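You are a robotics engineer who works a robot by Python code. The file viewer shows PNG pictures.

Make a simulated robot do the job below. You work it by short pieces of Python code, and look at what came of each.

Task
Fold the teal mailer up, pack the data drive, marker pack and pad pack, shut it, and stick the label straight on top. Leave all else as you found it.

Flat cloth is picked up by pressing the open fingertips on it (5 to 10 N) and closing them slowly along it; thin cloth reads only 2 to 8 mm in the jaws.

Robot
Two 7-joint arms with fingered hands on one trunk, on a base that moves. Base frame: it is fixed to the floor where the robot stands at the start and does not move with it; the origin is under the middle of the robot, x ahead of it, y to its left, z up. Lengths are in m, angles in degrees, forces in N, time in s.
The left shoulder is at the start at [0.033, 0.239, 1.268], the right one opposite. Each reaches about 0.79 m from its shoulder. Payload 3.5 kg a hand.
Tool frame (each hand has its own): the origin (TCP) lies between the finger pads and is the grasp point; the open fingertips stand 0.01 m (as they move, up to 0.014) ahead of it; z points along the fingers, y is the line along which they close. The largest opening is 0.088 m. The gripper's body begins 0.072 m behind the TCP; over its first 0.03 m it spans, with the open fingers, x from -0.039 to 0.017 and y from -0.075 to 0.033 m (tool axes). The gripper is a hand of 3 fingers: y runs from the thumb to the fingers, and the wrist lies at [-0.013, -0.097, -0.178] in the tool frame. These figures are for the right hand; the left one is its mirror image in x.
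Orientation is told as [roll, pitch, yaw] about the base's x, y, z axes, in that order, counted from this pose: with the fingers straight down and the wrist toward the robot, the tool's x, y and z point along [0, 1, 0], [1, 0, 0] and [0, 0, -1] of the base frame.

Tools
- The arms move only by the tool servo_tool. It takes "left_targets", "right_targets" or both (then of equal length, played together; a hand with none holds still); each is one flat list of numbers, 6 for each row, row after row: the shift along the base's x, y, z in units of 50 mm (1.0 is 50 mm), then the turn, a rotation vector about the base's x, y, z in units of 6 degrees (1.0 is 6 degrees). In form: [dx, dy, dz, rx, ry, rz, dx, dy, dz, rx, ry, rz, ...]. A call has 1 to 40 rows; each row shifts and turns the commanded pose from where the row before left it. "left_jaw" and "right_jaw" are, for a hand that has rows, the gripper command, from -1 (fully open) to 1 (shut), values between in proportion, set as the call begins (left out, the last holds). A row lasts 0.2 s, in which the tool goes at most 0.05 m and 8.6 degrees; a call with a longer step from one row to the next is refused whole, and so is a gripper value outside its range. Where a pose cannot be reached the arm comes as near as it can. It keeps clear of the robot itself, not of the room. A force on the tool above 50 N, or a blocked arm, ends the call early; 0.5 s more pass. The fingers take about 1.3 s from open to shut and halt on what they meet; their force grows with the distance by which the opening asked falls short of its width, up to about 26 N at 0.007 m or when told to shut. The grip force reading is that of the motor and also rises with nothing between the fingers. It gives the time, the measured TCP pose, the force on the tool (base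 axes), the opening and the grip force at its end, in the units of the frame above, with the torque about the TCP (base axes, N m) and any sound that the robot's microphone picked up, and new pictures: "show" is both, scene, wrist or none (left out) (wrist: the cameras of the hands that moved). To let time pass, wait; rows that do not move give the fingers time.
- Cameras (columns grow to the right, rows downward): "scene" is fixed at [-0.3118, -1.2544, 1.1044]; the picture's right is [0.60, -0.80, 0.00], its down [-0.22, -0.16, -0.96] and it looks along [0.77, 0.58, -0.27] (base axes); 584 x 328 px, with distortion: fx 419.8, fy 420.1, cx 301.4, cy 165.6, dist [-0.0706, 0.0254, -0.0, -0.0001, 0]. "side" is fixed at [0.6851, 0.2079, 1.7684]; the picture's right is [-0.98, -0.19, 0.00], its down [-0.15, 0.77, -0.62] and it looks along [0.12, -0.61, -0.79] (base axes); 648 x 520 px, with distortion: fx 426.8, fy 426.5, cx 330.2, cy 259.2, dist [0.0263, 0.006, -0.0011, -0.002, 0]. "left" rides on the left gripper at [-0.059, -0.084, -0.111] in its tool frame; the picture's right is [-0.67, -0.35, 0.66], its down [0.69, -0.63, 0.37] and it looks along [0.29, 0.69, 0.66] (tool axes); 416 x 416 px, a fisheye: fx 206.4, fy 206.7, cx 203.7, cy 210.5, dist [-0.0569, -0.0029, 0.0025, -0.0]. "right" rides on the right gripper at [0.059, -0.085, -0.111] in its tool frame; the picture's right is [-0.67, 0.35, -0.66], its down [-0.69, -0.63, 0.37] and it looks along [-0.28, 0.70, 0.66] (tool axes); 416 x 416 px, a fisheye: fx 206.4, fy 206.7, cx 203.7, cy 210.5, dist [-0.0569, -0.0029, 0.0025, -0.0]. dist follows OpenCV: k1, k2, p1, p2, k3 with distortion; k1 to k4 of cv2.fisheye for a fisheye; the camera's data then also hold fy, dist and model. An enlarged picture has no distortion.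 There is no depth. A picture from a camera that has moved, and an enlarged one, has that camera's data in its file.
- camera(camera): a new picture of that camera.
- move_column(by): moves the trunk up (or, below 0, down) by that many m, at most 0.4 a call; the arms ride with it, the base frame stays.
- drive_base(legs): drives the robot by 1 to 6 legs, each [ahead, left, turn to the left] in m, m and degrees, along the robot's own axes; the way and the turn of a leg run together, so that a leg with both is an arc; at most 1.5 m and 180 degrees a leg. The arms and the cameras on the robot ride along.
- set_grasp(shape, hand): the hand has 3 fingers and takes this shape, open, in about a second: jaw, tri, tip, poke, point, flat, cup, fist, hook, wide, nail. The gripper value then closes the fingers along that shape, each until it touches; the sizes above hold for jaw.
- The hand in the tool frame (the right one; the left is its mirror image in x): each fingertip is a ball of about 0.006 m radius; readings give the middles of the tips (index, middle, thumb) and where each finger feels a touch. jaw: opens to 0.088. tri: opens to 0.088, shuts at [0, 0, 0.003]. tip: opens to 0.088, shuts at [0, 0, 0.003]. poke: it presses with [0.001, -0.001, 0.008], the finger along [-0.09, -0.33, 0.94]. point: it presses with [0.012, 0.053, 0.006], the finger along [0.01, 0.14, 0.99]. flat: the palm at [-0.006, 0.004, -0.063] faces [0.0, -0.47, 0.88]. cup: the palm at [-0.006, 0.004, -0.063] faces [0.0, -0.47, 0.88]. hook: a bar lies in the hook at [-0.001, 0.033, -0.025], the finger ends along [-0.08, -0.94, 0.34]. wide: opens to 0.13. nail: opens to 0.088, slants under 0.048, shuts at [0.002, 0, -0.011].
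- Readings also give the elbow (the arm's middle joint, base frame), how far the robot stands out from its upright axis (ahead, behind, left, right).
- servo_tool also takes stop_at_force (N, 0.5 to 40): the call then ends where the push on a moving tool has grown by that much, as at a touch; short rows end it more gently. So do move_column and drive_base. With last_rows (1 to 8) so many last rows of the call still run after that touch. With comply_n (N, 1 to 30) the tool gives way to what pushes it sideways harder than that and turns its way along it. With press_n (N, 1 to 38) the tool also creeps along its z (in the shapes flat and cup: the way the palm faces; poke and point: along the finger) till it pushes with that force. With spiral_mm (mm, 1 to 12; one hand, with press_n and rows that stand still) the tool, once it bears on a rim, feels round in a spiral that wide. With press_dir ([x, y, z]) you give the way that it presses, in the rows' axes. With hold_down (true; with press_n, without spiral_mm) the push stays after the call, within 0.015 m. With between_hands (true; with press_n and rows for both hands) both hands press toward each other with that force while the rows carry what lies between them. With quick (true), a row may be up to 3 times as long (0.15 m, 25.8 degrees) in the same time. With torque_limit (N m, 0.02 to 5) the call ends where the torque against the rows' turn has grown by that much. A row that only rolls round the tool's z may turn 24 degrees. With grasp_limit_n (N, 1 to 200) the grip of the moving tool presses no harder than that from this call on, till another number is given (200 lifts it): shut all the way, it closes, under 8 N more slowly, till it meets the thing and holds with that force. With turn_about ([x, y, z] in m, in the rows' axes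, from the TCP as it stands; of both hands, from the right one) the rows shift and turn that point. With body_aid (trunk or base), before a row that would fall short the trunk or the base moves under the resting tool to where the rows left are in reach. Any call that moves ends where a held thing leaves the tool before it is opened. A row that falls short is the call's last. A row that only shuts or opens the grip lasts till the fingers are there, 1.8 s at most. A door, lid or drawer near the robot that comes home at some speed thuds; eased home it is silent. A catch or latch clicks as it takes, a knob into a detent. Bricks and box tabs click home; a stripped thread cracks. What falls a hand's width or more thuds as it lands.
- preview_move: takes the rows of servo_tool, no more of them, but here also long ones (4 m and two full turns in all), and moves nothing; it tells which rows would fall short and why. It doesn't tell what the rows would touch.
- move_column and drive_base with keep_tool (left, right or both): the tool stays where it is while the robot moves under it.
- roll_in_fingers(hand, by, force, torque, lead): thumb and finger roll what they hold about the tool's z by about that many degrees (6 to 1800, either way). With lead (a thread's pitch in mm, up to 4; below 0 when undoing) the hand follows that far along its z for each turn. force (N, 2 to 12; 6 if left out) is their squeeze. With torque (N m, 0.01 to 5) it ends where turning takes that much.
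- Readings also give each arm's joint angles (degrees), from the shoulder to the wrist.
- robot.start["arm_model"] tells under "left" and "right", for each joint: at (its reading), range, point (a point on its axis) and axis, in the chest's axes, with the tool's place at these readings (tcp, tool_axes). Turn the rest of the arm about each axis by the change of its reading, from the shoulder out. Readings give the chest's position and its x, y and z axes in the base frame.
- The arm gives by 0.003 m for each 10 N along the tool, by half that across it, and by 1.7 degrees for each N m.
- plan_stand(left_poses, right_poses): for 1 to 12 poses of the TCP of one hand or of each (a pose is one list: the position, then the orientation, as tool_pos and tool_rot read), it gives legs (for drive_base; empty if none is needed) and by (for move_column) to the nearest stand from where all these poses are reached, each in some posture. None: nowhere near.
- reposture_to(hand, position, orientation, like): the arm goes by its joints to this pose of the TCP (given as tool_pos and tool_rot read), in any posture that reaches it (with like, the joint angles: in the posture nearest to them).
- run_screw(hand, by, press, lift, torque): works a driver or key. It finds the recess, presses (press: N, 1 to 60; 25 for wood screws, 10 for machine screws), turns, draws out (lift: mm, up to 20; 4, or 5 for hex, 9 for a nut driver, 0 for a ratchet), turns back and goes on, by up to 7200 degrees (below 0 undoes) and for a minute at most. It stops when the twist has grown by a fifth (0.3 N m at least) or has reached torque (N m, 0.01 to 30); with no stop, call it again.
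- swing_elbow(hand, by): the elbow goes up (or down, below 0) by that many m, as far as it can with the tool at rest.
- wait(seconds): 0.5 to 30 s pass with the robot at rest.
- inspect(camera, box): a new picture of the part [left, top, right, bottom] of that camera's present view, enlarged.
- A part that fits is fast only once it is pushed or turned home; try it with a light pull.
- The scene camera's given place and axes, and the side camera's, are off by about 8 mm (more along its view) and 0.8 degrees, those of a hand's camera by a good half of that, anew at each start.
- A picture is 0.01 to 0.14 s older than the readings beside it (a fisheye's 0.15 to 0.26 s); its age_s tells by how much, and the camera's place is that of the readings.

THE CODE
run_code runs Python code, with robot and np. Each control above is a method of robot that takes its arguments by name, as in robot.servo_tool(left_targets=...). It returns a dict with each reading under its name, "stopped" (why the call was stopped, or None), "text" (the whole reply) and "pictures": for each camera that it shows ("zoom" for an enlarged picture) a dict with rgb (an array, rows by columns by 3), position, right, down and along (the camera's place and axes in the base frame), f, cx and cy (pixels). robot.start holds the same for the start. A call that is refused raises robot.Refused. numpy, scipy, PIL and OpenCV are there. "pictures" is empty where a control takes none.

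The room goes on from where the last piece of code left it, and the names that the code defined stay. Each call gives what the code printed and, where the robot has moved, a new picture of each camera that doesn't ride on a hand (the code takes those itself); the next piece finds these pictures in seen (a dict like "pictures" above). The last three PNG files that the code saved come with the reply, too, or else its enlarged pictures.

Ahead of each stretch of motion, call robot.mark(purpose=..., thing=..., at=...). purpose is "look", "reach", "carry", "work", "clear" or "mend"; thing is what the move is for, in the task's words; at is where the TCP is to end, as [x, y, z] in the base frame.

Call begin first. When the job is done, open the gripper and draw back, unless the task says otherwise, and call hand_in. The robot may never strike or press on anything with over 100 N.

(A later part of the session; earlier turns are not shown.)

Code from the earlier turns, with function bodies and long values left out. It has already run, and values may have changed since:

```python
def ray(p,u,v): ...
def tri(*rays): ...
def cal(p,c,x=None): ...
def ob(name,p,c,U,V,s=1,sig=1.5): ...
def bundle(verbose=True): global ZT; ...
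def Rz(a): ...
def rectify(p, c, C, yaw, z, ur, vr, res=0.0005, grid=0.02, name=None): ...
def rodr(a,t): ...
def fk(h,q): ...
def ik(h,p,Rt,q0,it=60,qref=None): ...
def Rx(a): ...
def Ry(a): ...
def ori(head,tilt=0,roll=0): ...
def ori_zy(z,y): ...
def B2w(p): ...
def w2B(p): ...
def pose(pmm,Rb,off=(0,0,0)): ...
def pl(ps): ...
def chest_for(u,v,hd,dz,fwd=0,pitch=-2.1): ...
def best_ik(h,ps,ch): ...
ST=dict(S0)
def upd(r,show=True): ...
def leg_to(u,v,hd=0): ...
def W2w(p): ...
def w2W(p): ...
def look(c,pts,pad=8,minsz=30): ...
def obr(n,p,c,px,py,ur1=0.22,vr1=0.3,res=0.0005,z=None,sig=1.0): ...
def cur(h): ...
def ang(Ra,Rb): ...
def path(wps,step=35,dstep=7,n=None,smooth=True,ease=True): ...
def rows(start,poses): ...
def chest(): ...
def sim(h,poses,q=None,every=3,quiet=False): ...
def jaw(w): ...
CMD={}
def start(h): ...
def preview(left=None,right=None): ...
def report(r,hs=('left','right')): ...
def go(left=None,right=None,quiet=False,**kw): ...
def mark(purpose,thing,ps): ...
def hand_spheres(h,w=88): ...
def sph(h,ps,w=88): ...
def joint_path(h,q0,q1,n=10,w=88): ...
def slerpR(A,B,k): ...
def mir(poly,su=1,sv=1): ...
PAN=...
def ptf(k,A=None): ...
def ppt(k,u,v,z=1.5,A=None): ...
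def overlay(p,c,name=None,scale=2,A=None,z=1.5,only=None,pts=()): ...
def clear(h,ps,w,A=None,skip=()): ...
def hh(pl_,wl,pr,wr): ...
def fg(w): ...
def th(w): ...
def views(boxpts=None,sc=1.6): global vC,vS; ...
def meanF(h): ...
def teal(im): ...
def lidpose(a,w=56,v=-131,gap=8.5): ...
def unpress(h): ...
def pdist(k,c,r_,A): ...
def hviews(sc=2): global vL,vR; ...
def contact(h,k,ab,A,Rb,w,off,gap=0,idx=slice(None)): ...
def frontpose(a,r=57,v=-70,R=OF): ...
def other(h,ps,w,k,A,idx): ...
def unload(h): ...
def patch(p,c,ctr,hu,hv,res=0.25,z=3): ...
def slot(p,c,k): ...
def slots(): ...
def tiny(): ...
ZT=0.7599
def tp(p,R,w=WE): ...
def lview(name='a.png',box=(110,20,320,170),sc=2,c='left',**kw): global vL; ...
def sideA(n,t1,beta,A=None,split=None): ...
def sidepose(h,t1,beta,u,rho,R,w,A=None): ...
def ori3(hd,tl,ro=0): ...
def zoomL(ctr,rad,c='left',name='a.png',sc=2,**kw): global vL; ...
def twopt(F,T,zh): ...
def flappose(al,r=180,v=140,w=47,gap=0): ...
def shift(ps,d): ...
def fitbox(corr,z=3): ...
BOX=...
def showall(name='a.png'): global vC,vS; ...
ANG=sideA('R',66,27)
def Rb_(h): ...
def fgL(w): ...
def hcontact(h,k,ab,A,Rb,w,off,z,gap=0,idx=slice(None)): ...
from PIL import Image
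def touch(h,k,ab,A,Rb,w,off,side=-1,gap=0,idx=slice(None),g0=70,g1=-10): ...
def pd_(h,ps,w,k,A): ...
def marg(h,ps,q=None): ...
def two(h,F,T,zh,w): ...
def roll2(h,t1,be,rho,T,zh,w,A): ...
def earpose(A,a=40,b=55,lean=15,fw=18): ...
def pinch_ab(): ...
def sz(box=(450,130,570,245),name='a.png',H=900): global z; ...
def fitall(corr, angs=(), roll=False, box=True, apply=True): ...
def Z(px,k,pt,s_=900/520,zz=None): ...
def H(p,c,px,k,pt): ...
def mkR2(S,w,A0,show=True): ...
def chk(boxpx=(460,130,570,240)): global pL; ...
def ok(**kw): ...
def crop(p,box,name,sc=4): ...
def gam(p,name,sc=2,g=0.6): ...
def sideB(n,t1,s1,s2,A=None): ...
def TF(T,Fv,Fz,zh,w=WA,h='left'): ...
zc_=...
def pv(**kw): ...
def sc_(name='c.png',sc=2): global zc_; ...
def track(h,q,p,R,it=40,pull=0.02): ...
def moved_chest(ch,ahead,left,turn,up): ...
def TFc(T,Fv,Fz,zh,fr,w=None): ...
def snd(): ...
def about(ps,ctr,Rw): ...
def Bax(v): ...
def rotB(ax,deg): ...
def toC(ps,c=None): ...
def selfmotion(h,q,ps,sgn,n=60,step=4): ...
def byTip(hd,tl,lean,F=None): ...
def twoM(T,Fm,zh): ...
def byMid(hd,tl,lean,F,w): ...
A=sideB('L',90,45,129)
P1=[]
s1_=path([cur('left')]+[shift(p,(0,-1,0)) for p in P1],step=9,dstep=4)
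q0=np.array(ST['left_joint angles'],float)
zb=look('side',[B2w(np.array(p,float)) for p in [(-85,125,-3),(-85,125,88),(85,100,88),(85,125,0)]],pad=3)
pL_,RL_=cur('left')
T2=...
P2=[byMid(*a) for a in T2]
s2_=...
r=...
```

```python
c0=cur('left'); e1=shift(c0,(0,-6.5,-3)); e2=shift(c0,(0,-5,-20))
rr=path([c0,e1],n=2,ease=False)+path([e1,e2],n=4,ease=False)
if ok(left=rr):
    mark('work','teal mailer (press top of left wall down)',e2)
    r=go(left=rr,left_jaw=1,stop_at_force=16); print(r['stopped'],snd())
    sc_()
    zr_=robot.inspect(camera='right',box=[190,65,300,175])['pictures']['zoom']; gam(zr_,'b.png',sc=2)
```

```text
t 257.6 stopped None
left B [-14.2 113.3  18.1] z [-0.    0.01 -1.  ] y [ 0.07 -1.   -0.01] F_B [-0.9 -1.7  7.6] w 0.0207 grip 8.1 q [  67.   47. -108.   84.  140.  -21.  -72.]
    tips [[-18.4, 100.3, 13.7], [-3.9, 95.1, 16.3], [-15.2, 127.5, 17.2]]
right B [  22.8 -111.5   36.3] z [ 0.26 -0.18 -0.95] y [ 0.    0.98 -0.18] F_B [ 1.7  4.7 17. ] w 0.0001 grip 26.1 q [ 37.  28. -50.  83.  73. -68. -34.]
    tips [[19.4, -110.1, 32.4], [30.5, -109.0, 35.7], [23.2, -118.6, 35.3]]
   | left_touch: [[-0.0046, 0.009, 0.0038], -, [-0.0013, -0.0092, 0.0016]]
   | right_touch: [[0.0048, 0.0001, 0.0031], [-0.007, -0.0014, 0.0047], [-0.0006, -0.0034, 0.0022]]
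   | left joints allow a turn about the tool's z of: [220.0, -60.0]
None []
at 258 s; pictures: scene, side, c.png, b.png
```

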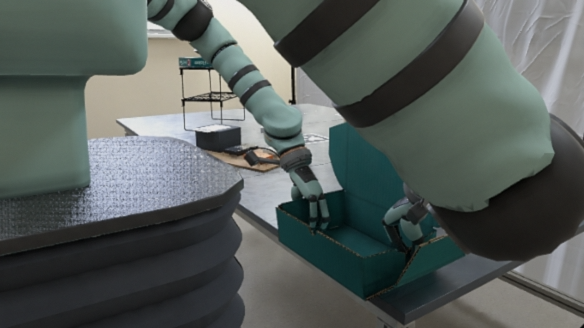

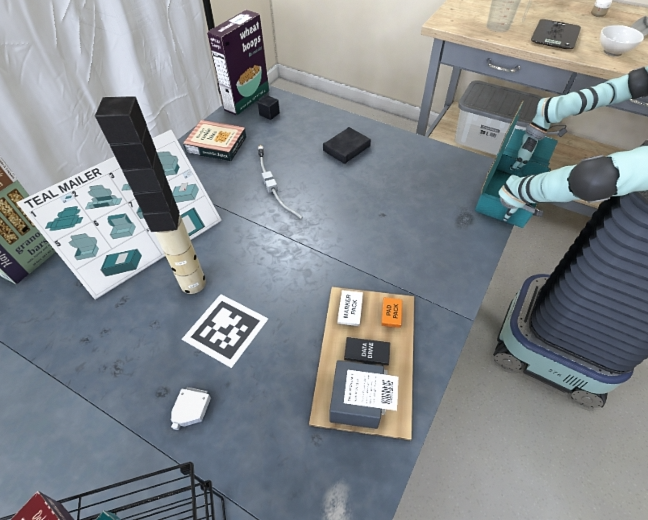

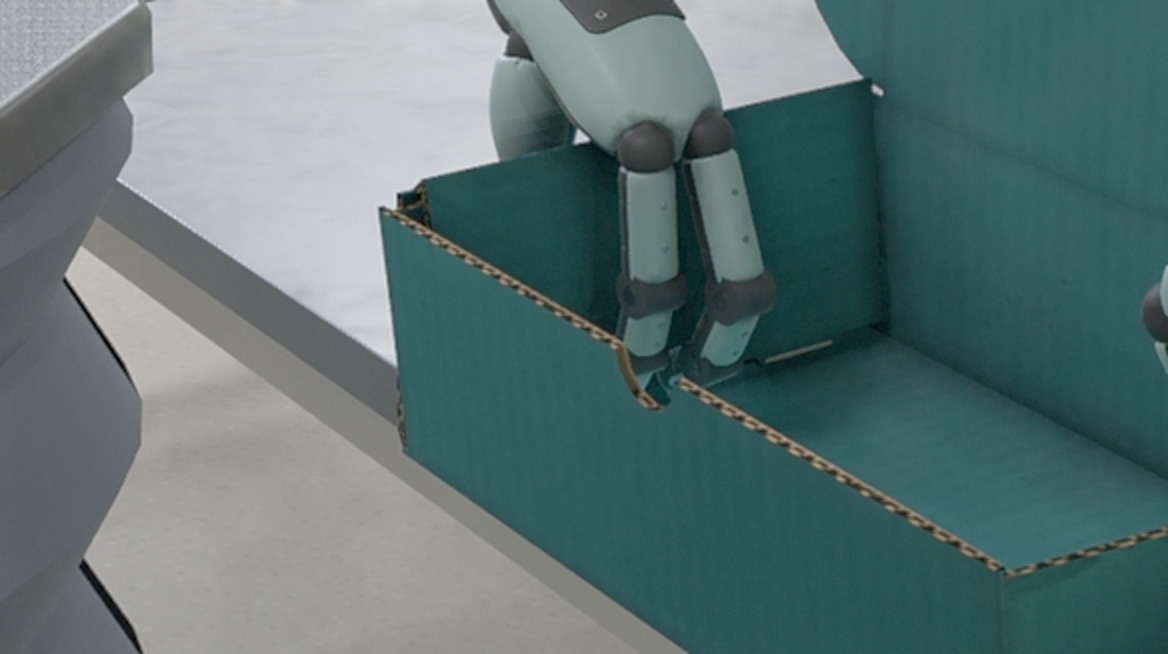

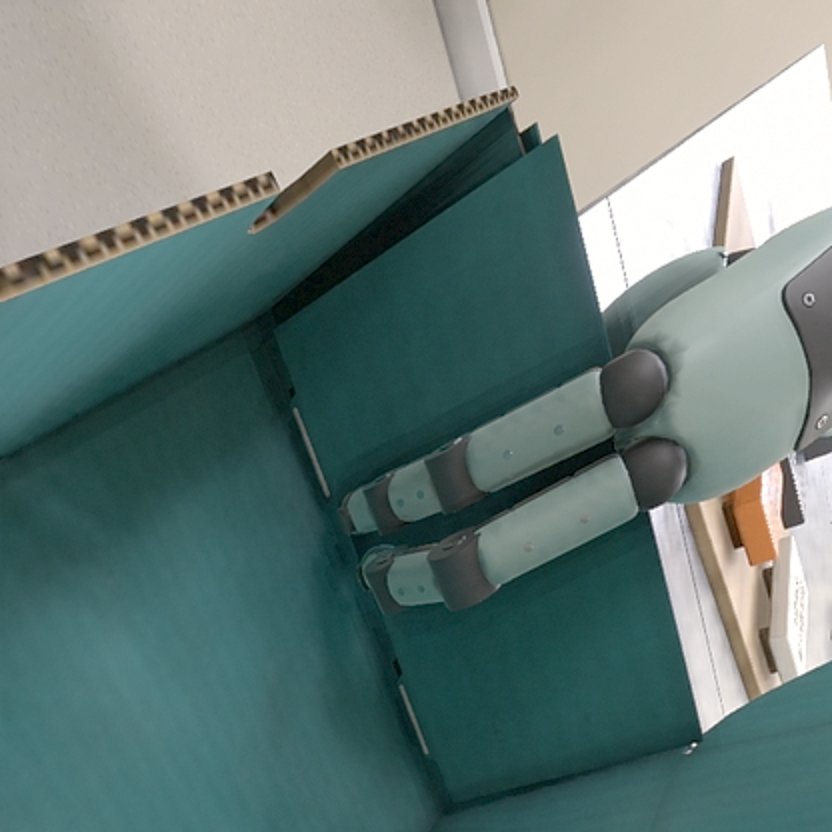

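```python
mark('work','teal mailer (press top of left wall down)',shift(cur('left'),(0,0,-5)))
r=upd(robot.servo_tool(left_targets=[0]*6*8,press_n=28,press_dir=[0,0,-1]),False); report(ST); print(snd())
sc_()
zr_=robot.inspect(camera='right',box=[190,65,300,175])['pictures']['zoom']; gam(zr_,'b.png',sc=2)
```

```text
t 259.4 stopped None
left B [-16.2 109.9  10.8] z [-0.    0.01 -1.  ] y [ 0.07 -1.   -0.01] F_B [-1.4 -5.5 28.6] w 0.0247 grip 8.1 q [  65.   46. -106.   82.  140.  -22.  -73.]
    tips [[-20.8, 99.5, 8.6], [-5.3, 92.3, 8.3], [-17.1, 126.6, 9.5]]
right B [  22.5 -111.6   36.1] z [ 0.26 -0.18 -0.95] y [ 0.    0.98 -0.18] F_B [ 3.5  5.8 18.5] w 0.0001 grip 25.8 q [ 37.  28. -50.  83.  73. -67. -35.]
    tips [[19.1, -110.2, 32.2], [30.2, -109.1, 35.5], [22.9, -118.7, 35.1]]
   | left_mean force: [-2.34, -2.43, 20.8]
   | left_touch: [[-0.0066, 0.0092, 0.0069], [0.006, 0.0154, 0.008], [0.0002, -0.0132, 0.0014]]
   | right_mean force: [4.23, 4.33, 17.25]
   | right_touch: [[0.0047, 0.0001, 0.003], [-0.0061, -0.0005, 0.0037], [-0.0003, -0.0046, 0.0019]]
   | left joints allow a turn about the tool's z of: [240.0, -60.0]
[]
at 259 s; pictures: scene, side, c.png, b.png
```

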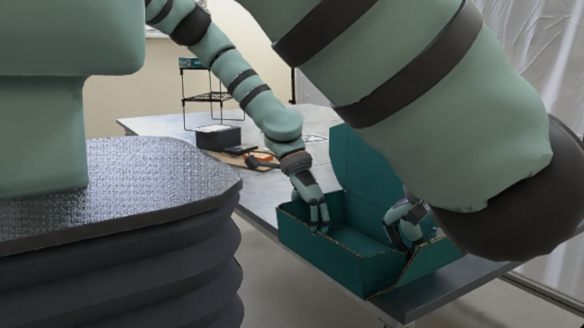

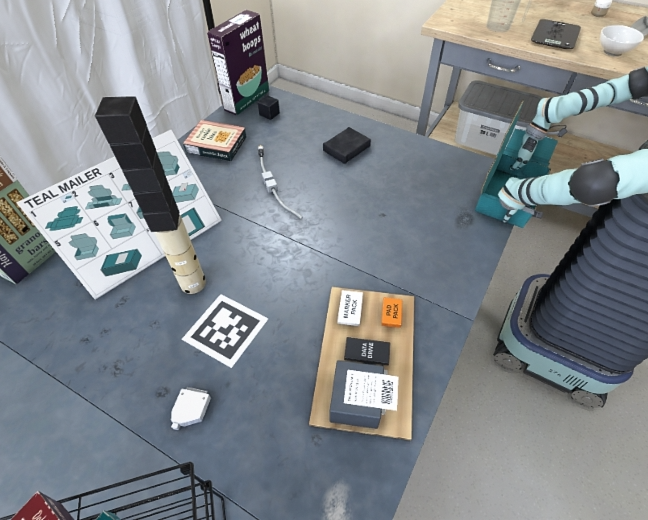

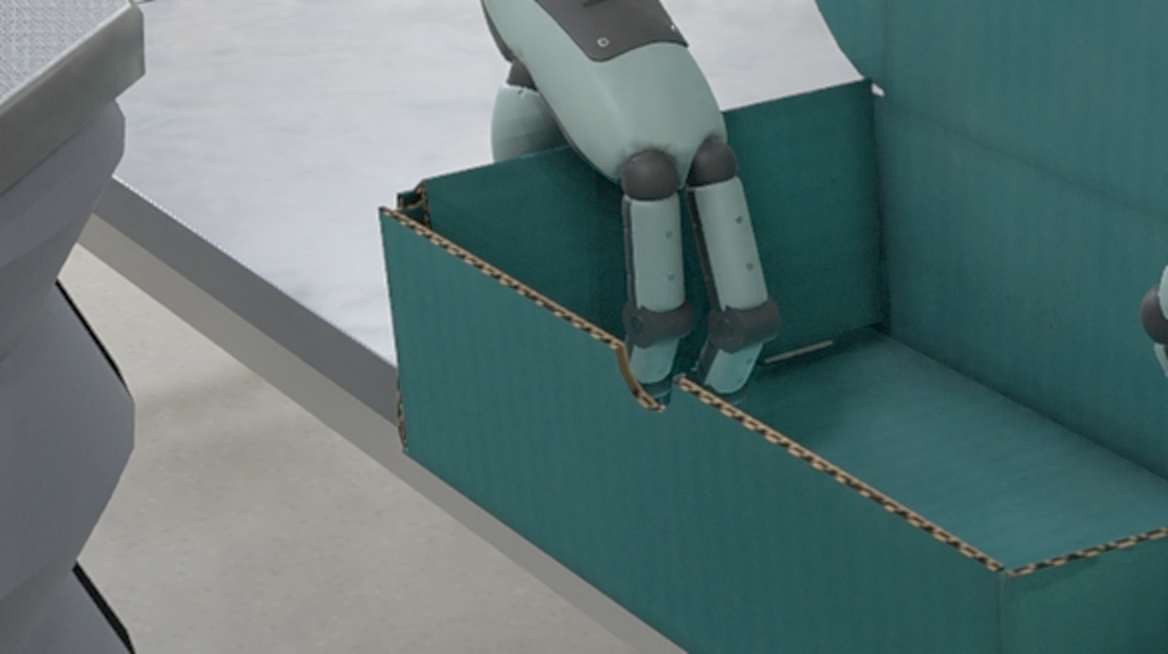

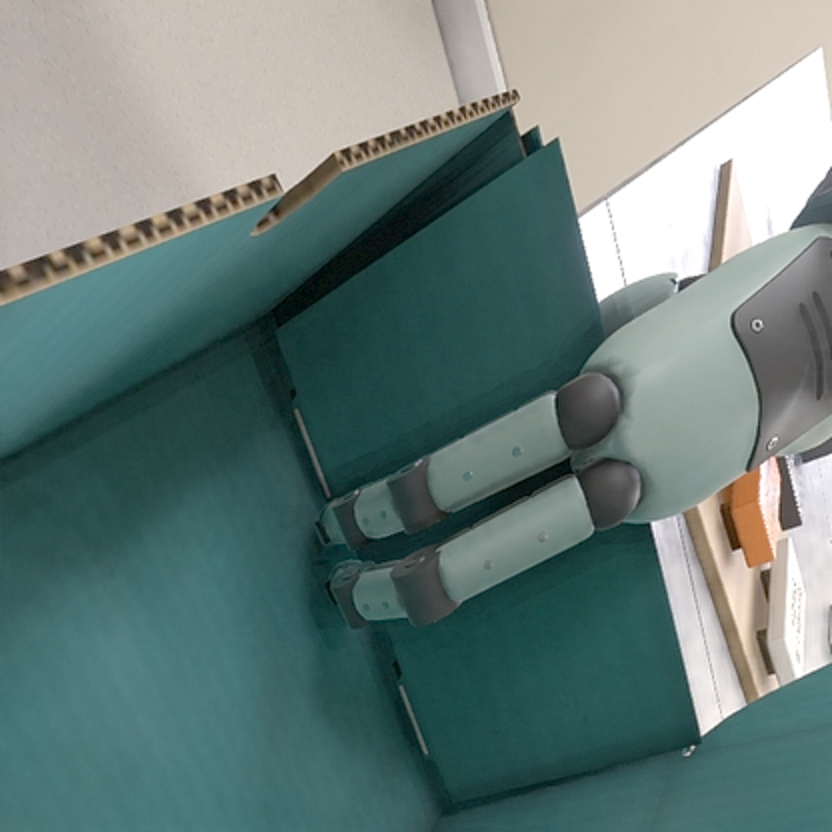

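```python
z=sz()
pl=robot.camera(camera='left')['pictures']['left']; pr=robot.camera(camera='right')['pictures']['right']
gam(pl,'b.png'); gam(pr,'c.png')
report(ST)
for k in PAN: print(k,PAN[k])
```

```text
t 259.4 stopped None
left B [-16.2 109.9  10.8] z [-0.    0.01 -1.  ] y [ 0.07 -1.   -0.01] F_B [-1.4 -5.5 28.6] w 0.0247 grip 8.1 q [  65.   46. -106.   82.  140.  -22.  -73.]
    tips [[-20.8, 99.5, 8.6], [-5.3, 92.3, 8.3], [-17.1, 126.6, 9.5]]
right B [  22.5 -111.6   36.1] z [ 0.26 -0.18 -0.95] y [ 0.    0.98 -0.18] F_B [ 3.5  5.8 18.5] w 0.0001 grip 25.8 q [ 37.  28. -50.  83.  73. -67. -35.]
    tips [[19.1, -110.2, 32.2], [30.2, -109.1, 35.5], [22.9, -118.7, 35.1]]
   | left_mean force: [-2.34, -2.43, 20.8]
   | left_touch: [[-0.0066, 0.0092, 0.0069], [0.006, 0.0154, 0.008], [0.0002, -0.0132, 0.0014]]
   | right_mean force: [4.23, 4.33, 17.25]
   | right_touch: [[0.0047, 0.0001, 0.003], [-0.0061, -0.0005, 0.0037], [-0.0003, -0.0046, 0.0019]]
   | left joints allow a turn about the tool's z of: [240.0, -60.0]
base (None, None, [(-76.5, -117.5), (76.5, -117.5), (76.5, 117.5), (-76.5, 117.5)])
front ('base', ((-76.5, 0), (0, 1)), [(-76.5, -115.5), (-147, -115.5), (-147, 115.5), (-76.5, 115.5)])
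back ('base', ((76.5, 0), (0, -1)), [(76.5, -115.5), (147.5, -115.5), (147.5, 115.5), (76.5, 115.5)])
lid ('back', ((147.5, 0), (0, -1)), [(147.5, -107.5), (298, -107.5), (298, 107.5), (147.5, 107.5)])
flap ('lid', ((298, 0), (0, -1)), [(298, -102.5), (345, -102.5), (357, -97), (363, -85), (363, 85), (357, 97), (345, 102.5), (298, 102.5)])
fearL ('front', ((0, 115), (1, 0)), [(-79.5, 115), (-79.5, 183), (-82, 187.5), (-130, 187.5), (-142, 163), (-145, 115)])
bearL ('back', ((0, 115), (1, 0)), [(79.5, 115), (79.5, 183), (82, 187.5), (130, 187.5), (142, 163), (145, 115)])
dustL ('lid', ((0, 107.5), (1, 0)), [(149, 107.5), (153, 122), (163, 135), (180, 149), (214, 169), (269, 169), (291, 107.5)])
outL ('base', ((0, 117.5), (1, 0)), [(-78, 117.5), (-78, 190), (78, 190), (78, 117.5)])
spL ('outL', ((0, 190), (1, 0)), [(-74, 190), (-74, 196.3), (74, 196.3), (74, 190)])
inL ('spL', ((0, 196.3), (1, 0)), [(-74, 196.3), (-71, 266), (71, 266), (74, 196.3)])
fearR ('front', ((0, -115), (-1, 0)), [(-79.5, -115), (-79.5, -183), (-82, -187.5), (-130, -187.5), (-142, -163), (-145, -115)])
bearR ('back', ((0, -115), (-1, 0)), [(79.5, -115), (79.5, -183), (82, -187.5), (130, -187.5), (142, -163), (145, -115)])
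dustR ('lid', ((0, -107.5), (-1, 0)), [(149, -107.5), (153, -122), (163, -135), (180, -149), (214, -169), (269, -169), (291, -107.5)])
outR ('base', ((0, -117.5), (-1, 0)), [(-78, -117.5), (-78, -190), (78, -190), (78, -117.5)])
spR ('outR', ((0, -190), (-1, 0)), [(-74, -190), (-74, -196.3), (74, -196.3), (74, -190)])
inR ('spR', ((0, -196.3), (-1, 0)), [(-74, -196.3), (-71, -266), (71, -266), (74, -196.3)])
at 259 s; pictures: a.png, b.png, c.png
```

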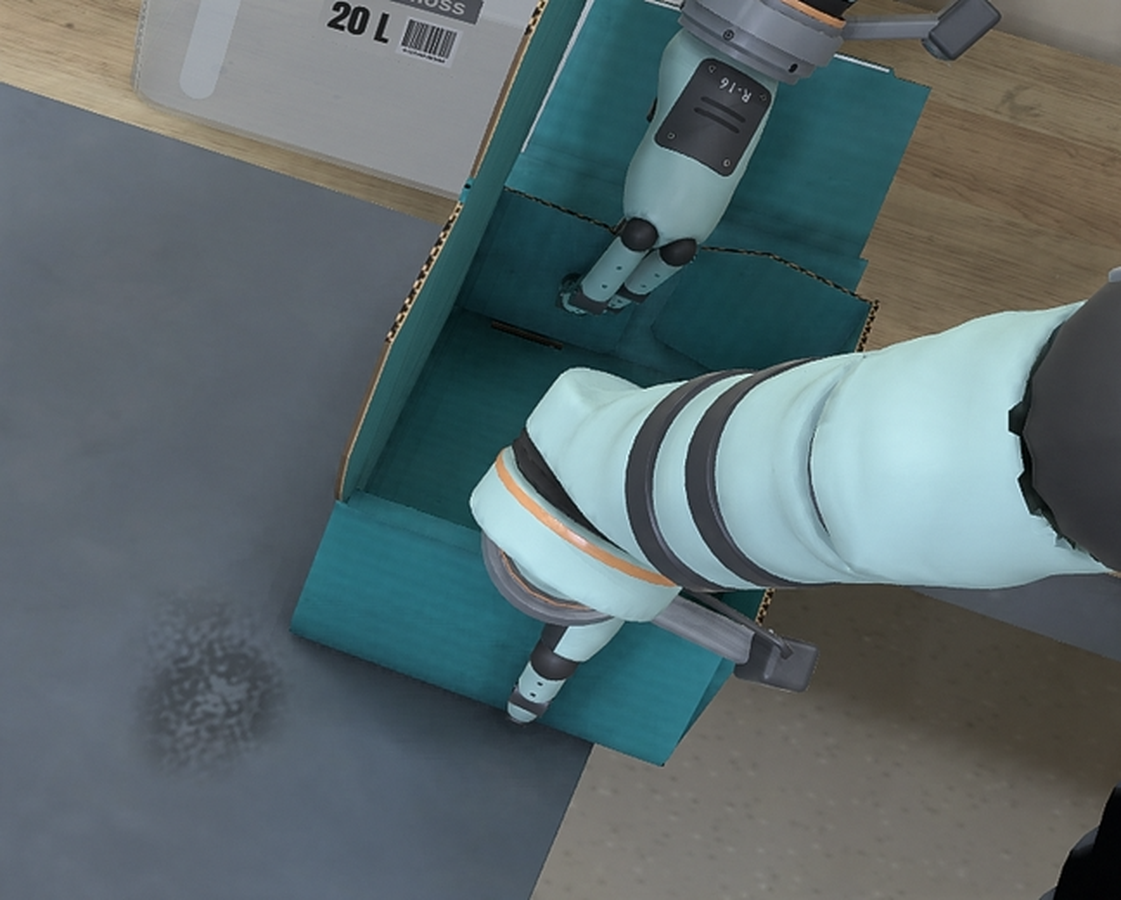

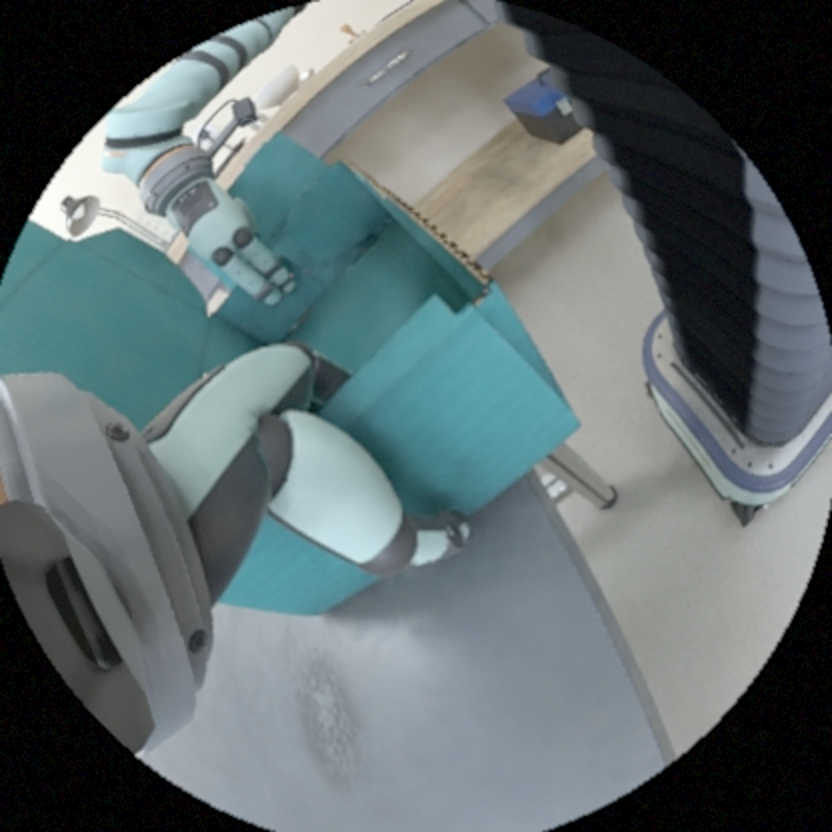

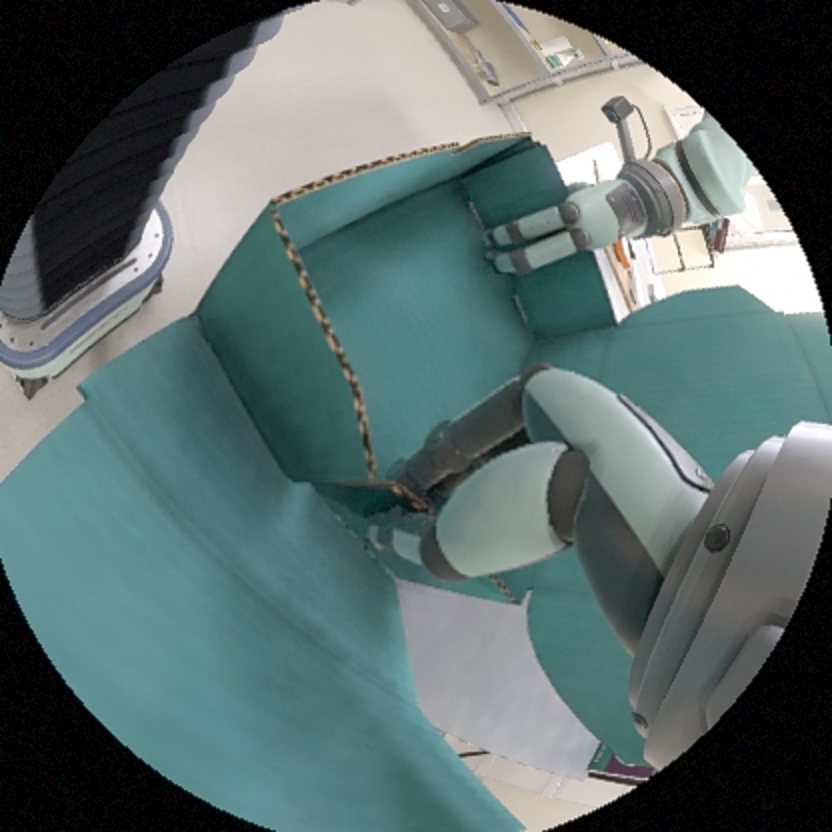

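```python
zr_=robot.inspect(camera='right',box=[215,55,325,185])['pictures']['zoom']; gam(zr_,'a.png',sc=2,g=0.55)
zl_=robot.inspect(camera='left',box=[170,115,300,245])['pictures']['zoom']; gam(zl_,'b.png',sc=2,g=0.6)
sc_()
print(zr_['rgb'].shape, zc_['rgb'].shape)
```

```text
(416, 416, 3) (327, 584, 3)
at 259 s; pictures: a.png, b.png, c.png
```

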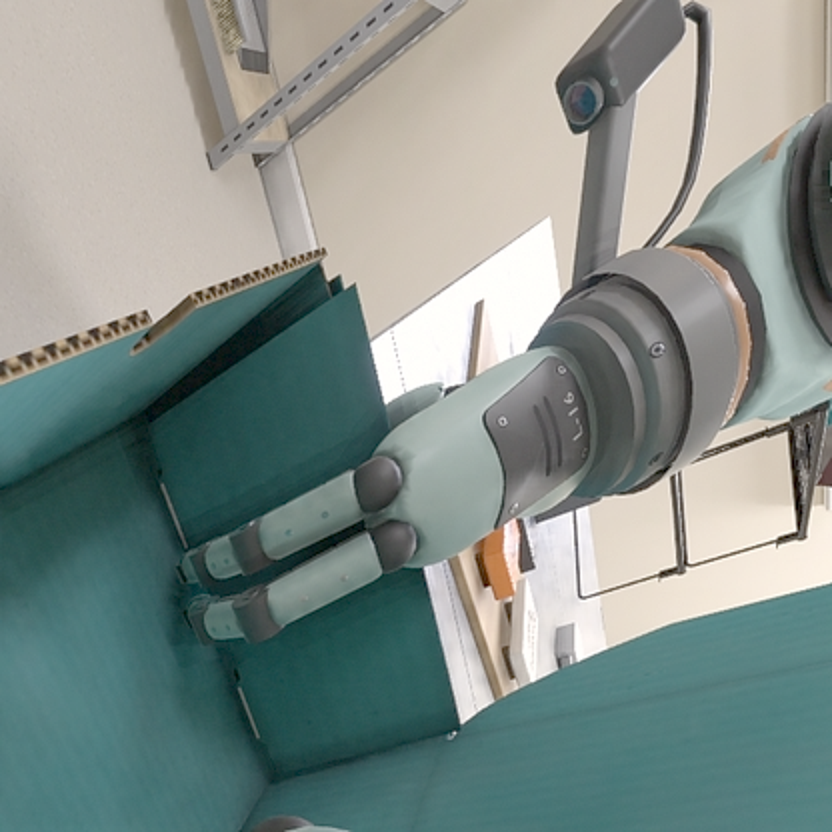

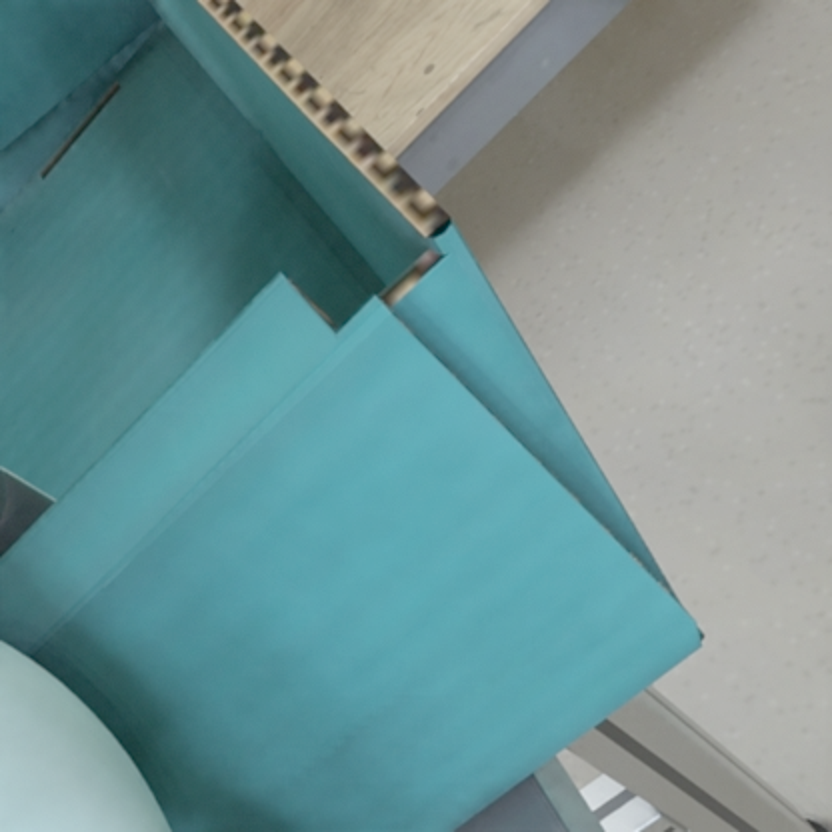

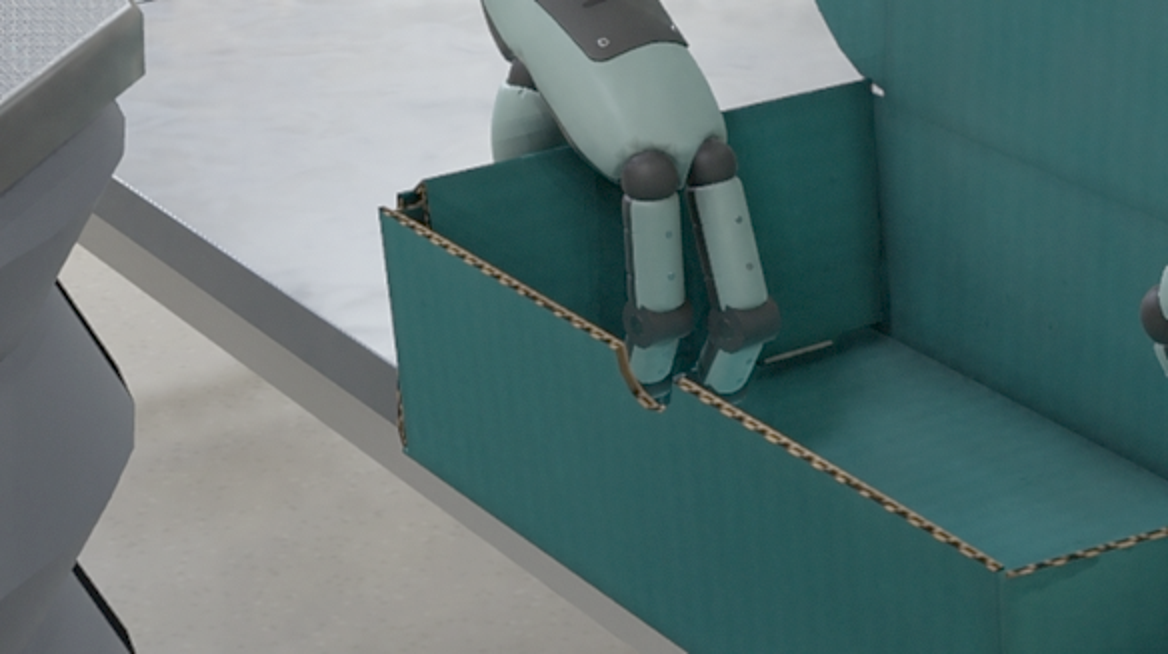

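```python
def rr(p,c,x,y,s=2): return ray(cal(p,c),(x+.5)/s-.5,(y+.5)/s-.5)
def T3(*rs):
    X,e=tri(*rs); return w2B(X).round(1),round(e*1000,1)
print('ridge front',T3(rr(zl_,'left',282,272),rr(zr_,'right',356,284),rr(zc_,'scene',426,182)))
print('ridge front L+R',T3(rr(zl_,'left',282,272),rr(zr_,'right',356,284)))
print('ridge rear',T3(rr(zr_,'right',458,724),rr(zc_,'scene',868,80)))
print('outer top front',T3(rr(zl_,'left',375,296),rr(zr_,'right',341,274),rr(zc_,'scene',399,193)))
print('front wall top-left',T3(rr(zl_,'left',452,222),rr(zr_,'right',324,248),rr(zc_,'scene',380,208)))
print('outer bottom front',T3(rr(zl_,'left',700,642),rr(zc_,'scene',404,450)))
# ridge on height
for nm,rs in dict(Lf=rr(zl_,'left',282,272),Lm=rr(zl_,'left',56,498),Rf=rr(zr_,'right',356,284),Rr=rr(zr_,'right',458,724)).items():
    o,d=rs; o=w2B(o); d=d@Rz(BOX['yaw'])
    print(nm,[(o+d*(zz-o[2])/d[2]).round(1).tolist() for zz in (76,79)])
```

```text
ridge front (array([-70.7, 110.6,  79.4]), np.float64(1.9))
ridge front L+R (array([-70.9, 112.4,  80.1]), np.float64(1.6))
ridge rear (array([ 69.6, 102.4,  81.5]), np.float64(0.5))
outer top front (array([-75. , 116.6,  75.3]), np.float64(1.6))
front wall top-left (array([-82.7, 114.2,  73.4]), np.float64(1.7))
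outer bottom front (array([-74.3, 117.4,   2. ]), np.float64(0.9))
Lf [[-71.9, 106.5, 76.0], [-72.3, 110.9, 79.0]]
Lm [[-42.2, 105.5, 76.0], [-44.2, 109.9, 79.0]]
Rf [[-69.5, 130.8, 76.0], [-69.4, 117.9, 79.0]]
Rr [[79.8, 123.7, 76.0], [73.6, 111.1, 79.0]]
at 259 s; pictures: none, as the robot has not moved
```

```python
def sideon(x,y,zz):
    o,d=rr(z,'side',x,y,900/520); o=w2B(o); d=d@Rz(BOX['yaw']); return (o+d*(zz-o[2])/d[2]).round(1)
print('rear bottom',sideon(291,629,1),'front bottom',sideon(662,765,1))
print('rear top',sideon(337,503,75),sideon(349,491,79.5),'top at 470',sideon(470,548,75),sideon(470,535,79.5))
Image.fromarray(z['rgb']).resize((648*3,520*3),Image.LANCZOS).crop((450,700,1450,1400)).save('a.png')
```

```text
rear bottom [ 82.  115.4   1. ] front bottom [-72.8 117.7   1. ]
rear top [ 82.6 118.2  75. ] [ 80.2 114.3  79.5] top at 470 [ 28.9 117.9  75. ] [ 30.8 115.9  79.5]
at 259 s; pictures: a.png
```

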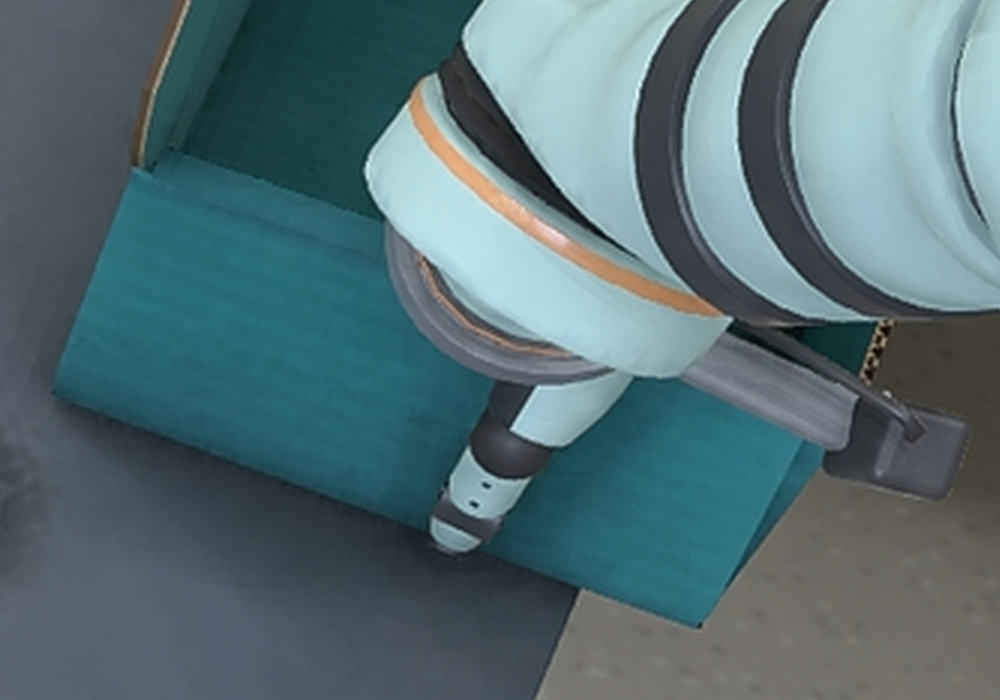

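```python
BOX['o']=B2w(np.array([3.5,1.5,0.])); BOX['o'][2]=ZT; BOX['yaw']-=0.5
report(ST)
ANG.update(front=82,back=90,spL=45,inL=130,outL=90)
PL=pose((-19.5,112.0,16),Rb_('left'))
res=[]
for u0 in (35,42):
  for hd in range(30,131,15):
    for tl in (-20,-10,0,10,20):
        for ro in (-25,-18,-10,0):
            Rb=ori3(hd,tl,ro)
            tips=np.array([[5,6,3],[-9,6,3],[0,-7,3]],float); zz=(tips@Rb.T)[:,2]; k=zz.argmin()
            ps=pose((u0,111.5,85.5),Rb,tuple(tips[k]))
            c=clear('right',ps,0,skip=('outL','spL','inL','bearL','fearL'))
            res.append((min(hh(PL,20,ps,0),list(c.values())[0][0]),u0,hd,tl,ro,k,hh(PL,20,ps,0),list(c.items())[0],round(np.degrees(np.arccos(-Rb[2,2])))))
res.sort(key=lambda x:-x[0])
for x in res[:25]: print(x)
```

```text
t 259.4 stopped None
left B [-20.7 108.2  10.8] z [-0.    0.01 -1.  ] y [ 0.08 -1.   -0.01] F_B [-1.3 -5.5 28.6] w 0.0247 grip 8.1 q [  65.   46. -106.   82.  140.  -22.  -73.]
    tips [[-25.2, 97.8, 8.6], [-9.6, 90.7, 8.3], [-21.7, 124.9, 9.5]]
right B [  20.  -112.9   36.1] z [ 0.26 -0.17 -0.95] y [-0.01  0.98 -0.18] F_B [ 3.4  5.8 18.5] w 0.0001 grip 25.8 q [ 37.  28. -50.  83.  73. -67. -35.]
    tips [[16.6, -111.5, 32.2], [27.6, -110.3, 35.5], [20.4, -120.0, 35.1]]
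   | left_mean force: [-2.34, -2.43, 20.8]
   | left_touch: [[-0.0066, 0.0092, 0.0069], [0.006, 0.0154, 0.008], [0.0002, -0.0132, 0.0014]]
   | right_mean force: [4.23, 4.33, 17.25]
   | right_touch: [[0.0047, 0.0001, 0.003], [-0.0061, -0.0005, 0.0037], [-0.0003, -0.0046, 0.0019]]
   | left joints allow a turn about the tool's z of: [240.0, -60.0]
(9, 35, 60, 20, 0, np.int64(2), 12, ('dustL', (9, 28)), 20)
(9, 35, 75, 20, 0, np.int64(2), 9, ('lid', (9, 44)), 20)
(7, 35, 30, 0, -10, np.int64(0), 9, ('lid', (7, 28)), 10)
(7, 35, 45, 0, -10, np.int64(0), 9, ('dustL', (7, 28)), 10)
(7, 42, 75, 0, -10, np.int64(0), 8, ('dustL', (7, 28)), 10)
(7, 42, 75, 20, -10, np.int64(2), 7, ('dustL', (11, 28)), 22)
(6, 35, 45, 20, 0, np.int64(2), 14, ('dustL', (6, 28)), 20)
(6, 35, 60, 0, -10, np.int64(0), 6, ('dustL', (10, 28)), 10)
(6, 35, 60, 10, 0, np.int64(2), 10, ('dustL', (6, 28)), 10)
(6, 42, 60, 20, -10, np.int64(2), 7, ('dustL', (6, 28)), 22)
(6, 42, 105, 0, -25, np.int64(0), 6, ('flap', (9, 47)), 25)
(5, 35, 30, 20, 0, np.int64(2), 14, ('dustL', (5, 28)), 20)
(5, 35, 45, 10, -10, np.int64(2), 5, ('dustL', (5, 28)), 14)
(5, 35, 45, 20, -10, np.int64(2), 5, ('dustL', (10, 28)), 22)
(5, 35, 60, -10, -10, np.int64(0), 5, ('dustL', (8, 28)), 14)
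(5, 42, 75, -10, -10, np.int64(0), 5, ('lid', (5, 44)), 14)
(4, 35, 30, 0, 0, np.int64(0), 16, ('lid', (4, 28)), 0)
(4, 35, 30, 20, -10, np.int64(2), 4, ('dustL', (7, 28)), 22)
(4, 35, 45, -10, -10, np.int64(0), 9, ('dustL', (4, 33)), 14)
(4, 35, 45, 0, 0, np.int64(0), 20, ('lid', (4, 33)), 0)
(4, 35, 60, -20, -10, np.int64(0), 4, ('dustL', (4, 33)), 22)
(4, 35, 60, 0, 0, np.int64(0), 15, ('dustL', (4, 33)), 0)
(4, 42, 60, 0, -18, np.int64(0), 4, ('dustL', (6, 28)), 18)
(4, 42, 90, 20, -18, np.int64(2), 4, ('dustL', (18, 23)), 27)
(4, 42, 105, 20, -25, np.int64(2), 5, ('lid', (4, 47)), 32)
at 259 s; pictures: none, as the robot has not moved
```

```python
p0,R0_=cur('left'); Rb0=Rb_('left'); pB0=w2B(p0)
for th_ in (15,22,30,-15,-22):
    ps=pose(tuple(pB0),Ry(-th_)@Rb0)
    pl_=path([cur('left'),ps],dstep=4)
    print(th_,pv(left=pl_),clear('left',ps,24,skip=('outL','spL','inL','bearL','fearL','base')),hh(ps,24,cur('right'),0))
```

```text
15 every row is in reach {'table': (1, 12), 'front': (27, 36), 'back': (79, 23)} 144
22 every row is in reach {'table': (1, 12), 'front': (17, 36), 'back': (79, 23)} 144
30 every row is in reach {'table': (0, 12), 'front': (7, 36), 'back': (79, 23)} 144
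-15 every row is in reach {'table': (-1, 23), 'dustL': (3, 47), 'lid': (40, 44)} 143
-22 every row is in reach {'dustL': (-10, 47), 'table': (-2, 23), 'lid': (31, 44)} 143
at 259 s; pictures: scene, side
```

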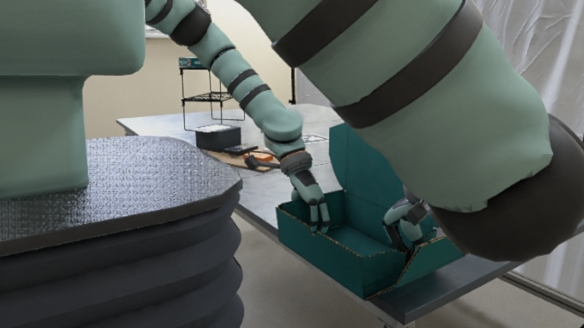

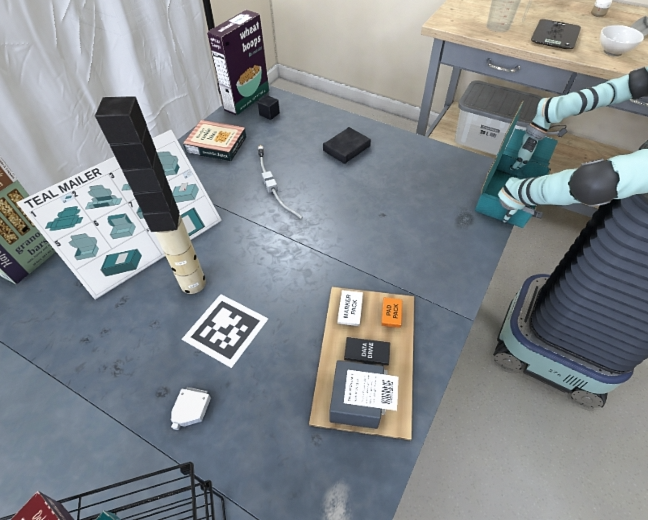

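```python
ps=pose(tuple(pB0+[4,1,0]),Ry(-20)@Rb0)
mark('work','press the left wall top down until its tabs click',ps)
pl_=path([cur('left'),ps],dstep=3.5)+[ps]*4
CMD.clear()
r=go(left=pl_,press_n=28,press_dir=[0,0,-1]); print(snd())
zr_=robot.inspect(camera='right',box=[215,55,325,185])['pictures']['zoom']; gam(zr_,'a.png',sc=2,g=0.55)
sc_()
```

```text
t 262.0 stopped None
left B [-20.3 108.5  13.1] z [ 0.34  0.01 -0.94] y [ 0.08 -1.    0.02] F_B [-8.4 -6.4 28.7] w 0.0252 grip 7.8 q [  71.   46. -121.   94.  125.   14.  -82.]
    tips [[-23.1, 99.3, 10.8], [-9.1, 91.1, 14.5], [-20.9, 125.2, 11.5]]
right B [  20.2 -113.6   35.8] z [ 0.26 -0.18 -0.95] y [-0.01  0.98 -0.19] F_B [ 4.1  7.3 18.2] w 0.0001 grip 25.9 q [ 37.  28. -50.  82.  73. -67. -35.]
    tips [[16.8, -112.2, 31.9], [27.9, -111.0, 35.2], [20.6, -120.7, 34.8]]
   | left_mean force: [-9.56, -3.98, 27.39]
   | left_touch: [[-0.0073, 0.008, 0.0072], -, [0.0, -0.0117, 0.0007]]
   | right_mean force: [6.29, 5.64, 17.69]
   | right_touch: [[0.005, -0.0001, 0.0024], [-0.0063, 0.0005, 0.0049], [-0.0004, -0.0038, 0.0024]]
   | left joints allow a turn about the tool's z of: [270.0, -330.0]
[]
at 262 s; pictures: scene, side, a.png, c.png
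```

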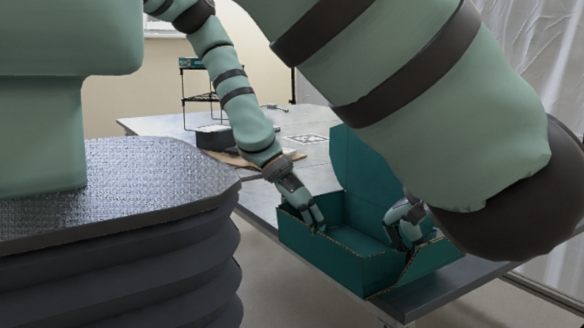

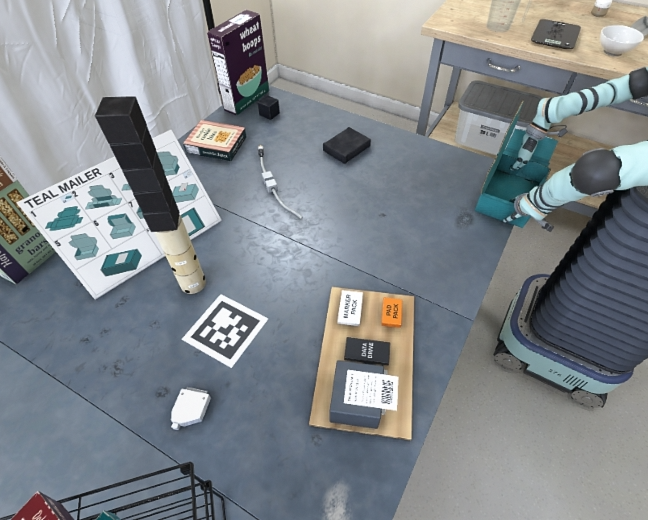

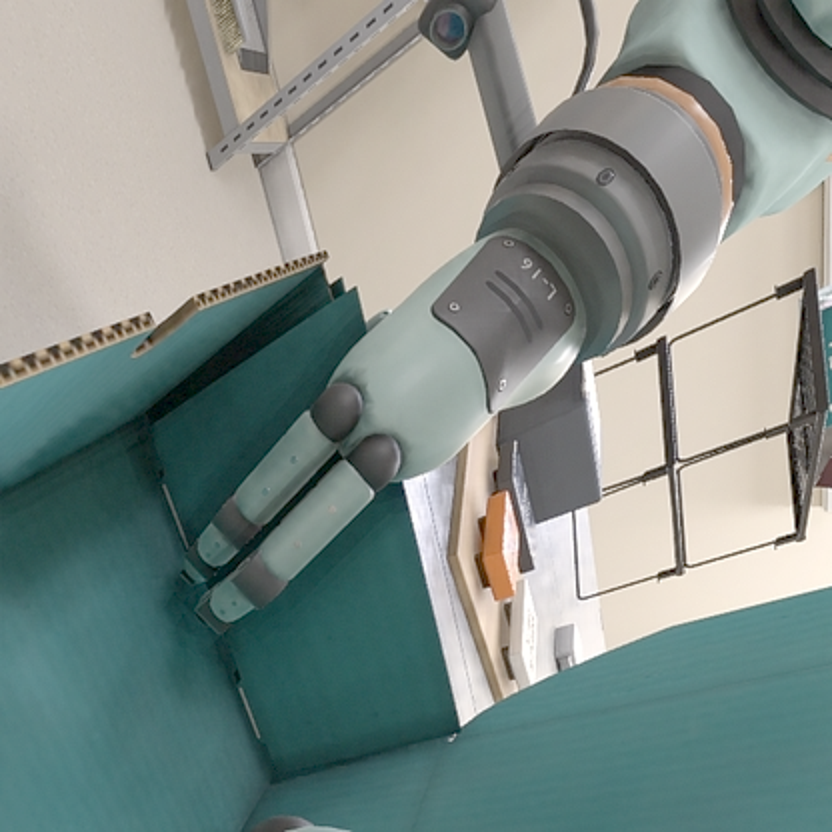

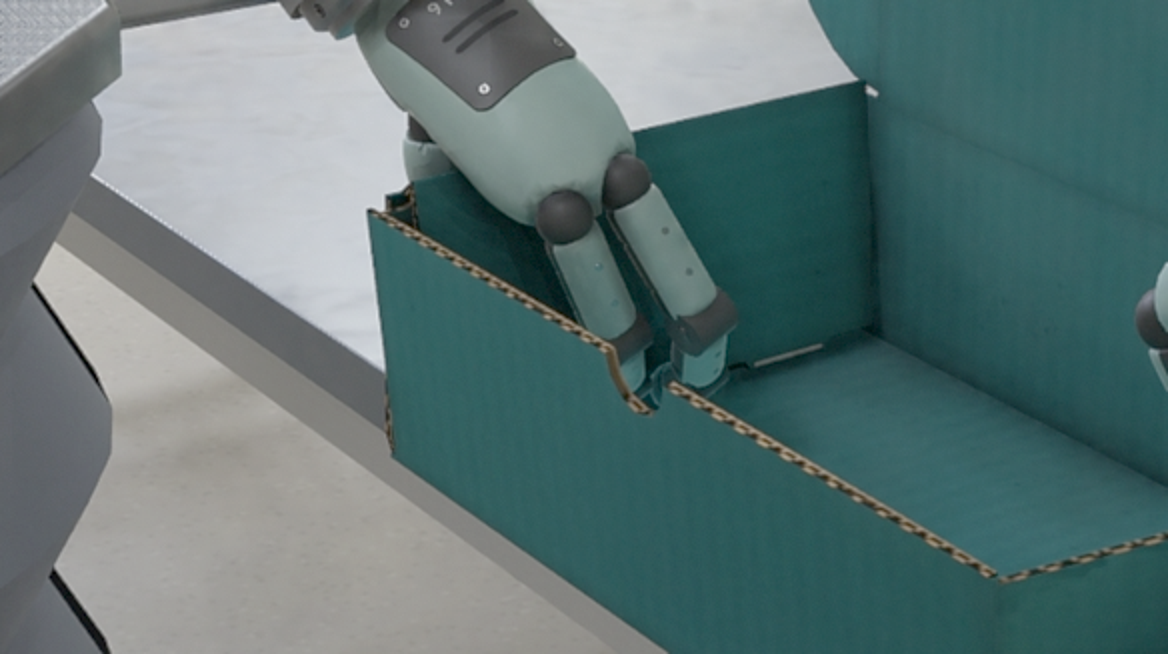

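```python
za=look('right',[B2w(np.array(p,float)) for p in [(20,110,0),(76,110,0),(76,110,15),(20,110,15),(50,90,0)]]); gam(za,'a.png',sc=2,g=0.5)
zb=look('scene',[B2w(np.array(p,float)) for p in [(-90,110,60),(-50,110,60),(-90,110,90),(-50,110,90)]]); gam(zb,'b.png',sc=2,g=0.5)
zl_=look('left',[B2w(np.array(p,float)) for p in [(-90,110,60),(-30,110,60),(-90,110,90),(-30,110,90)]]); gam(zl_,'c.png',sc=2,g=0.6)
```

```text
at 262 s; pictures: a.png, b.png, c.png
```

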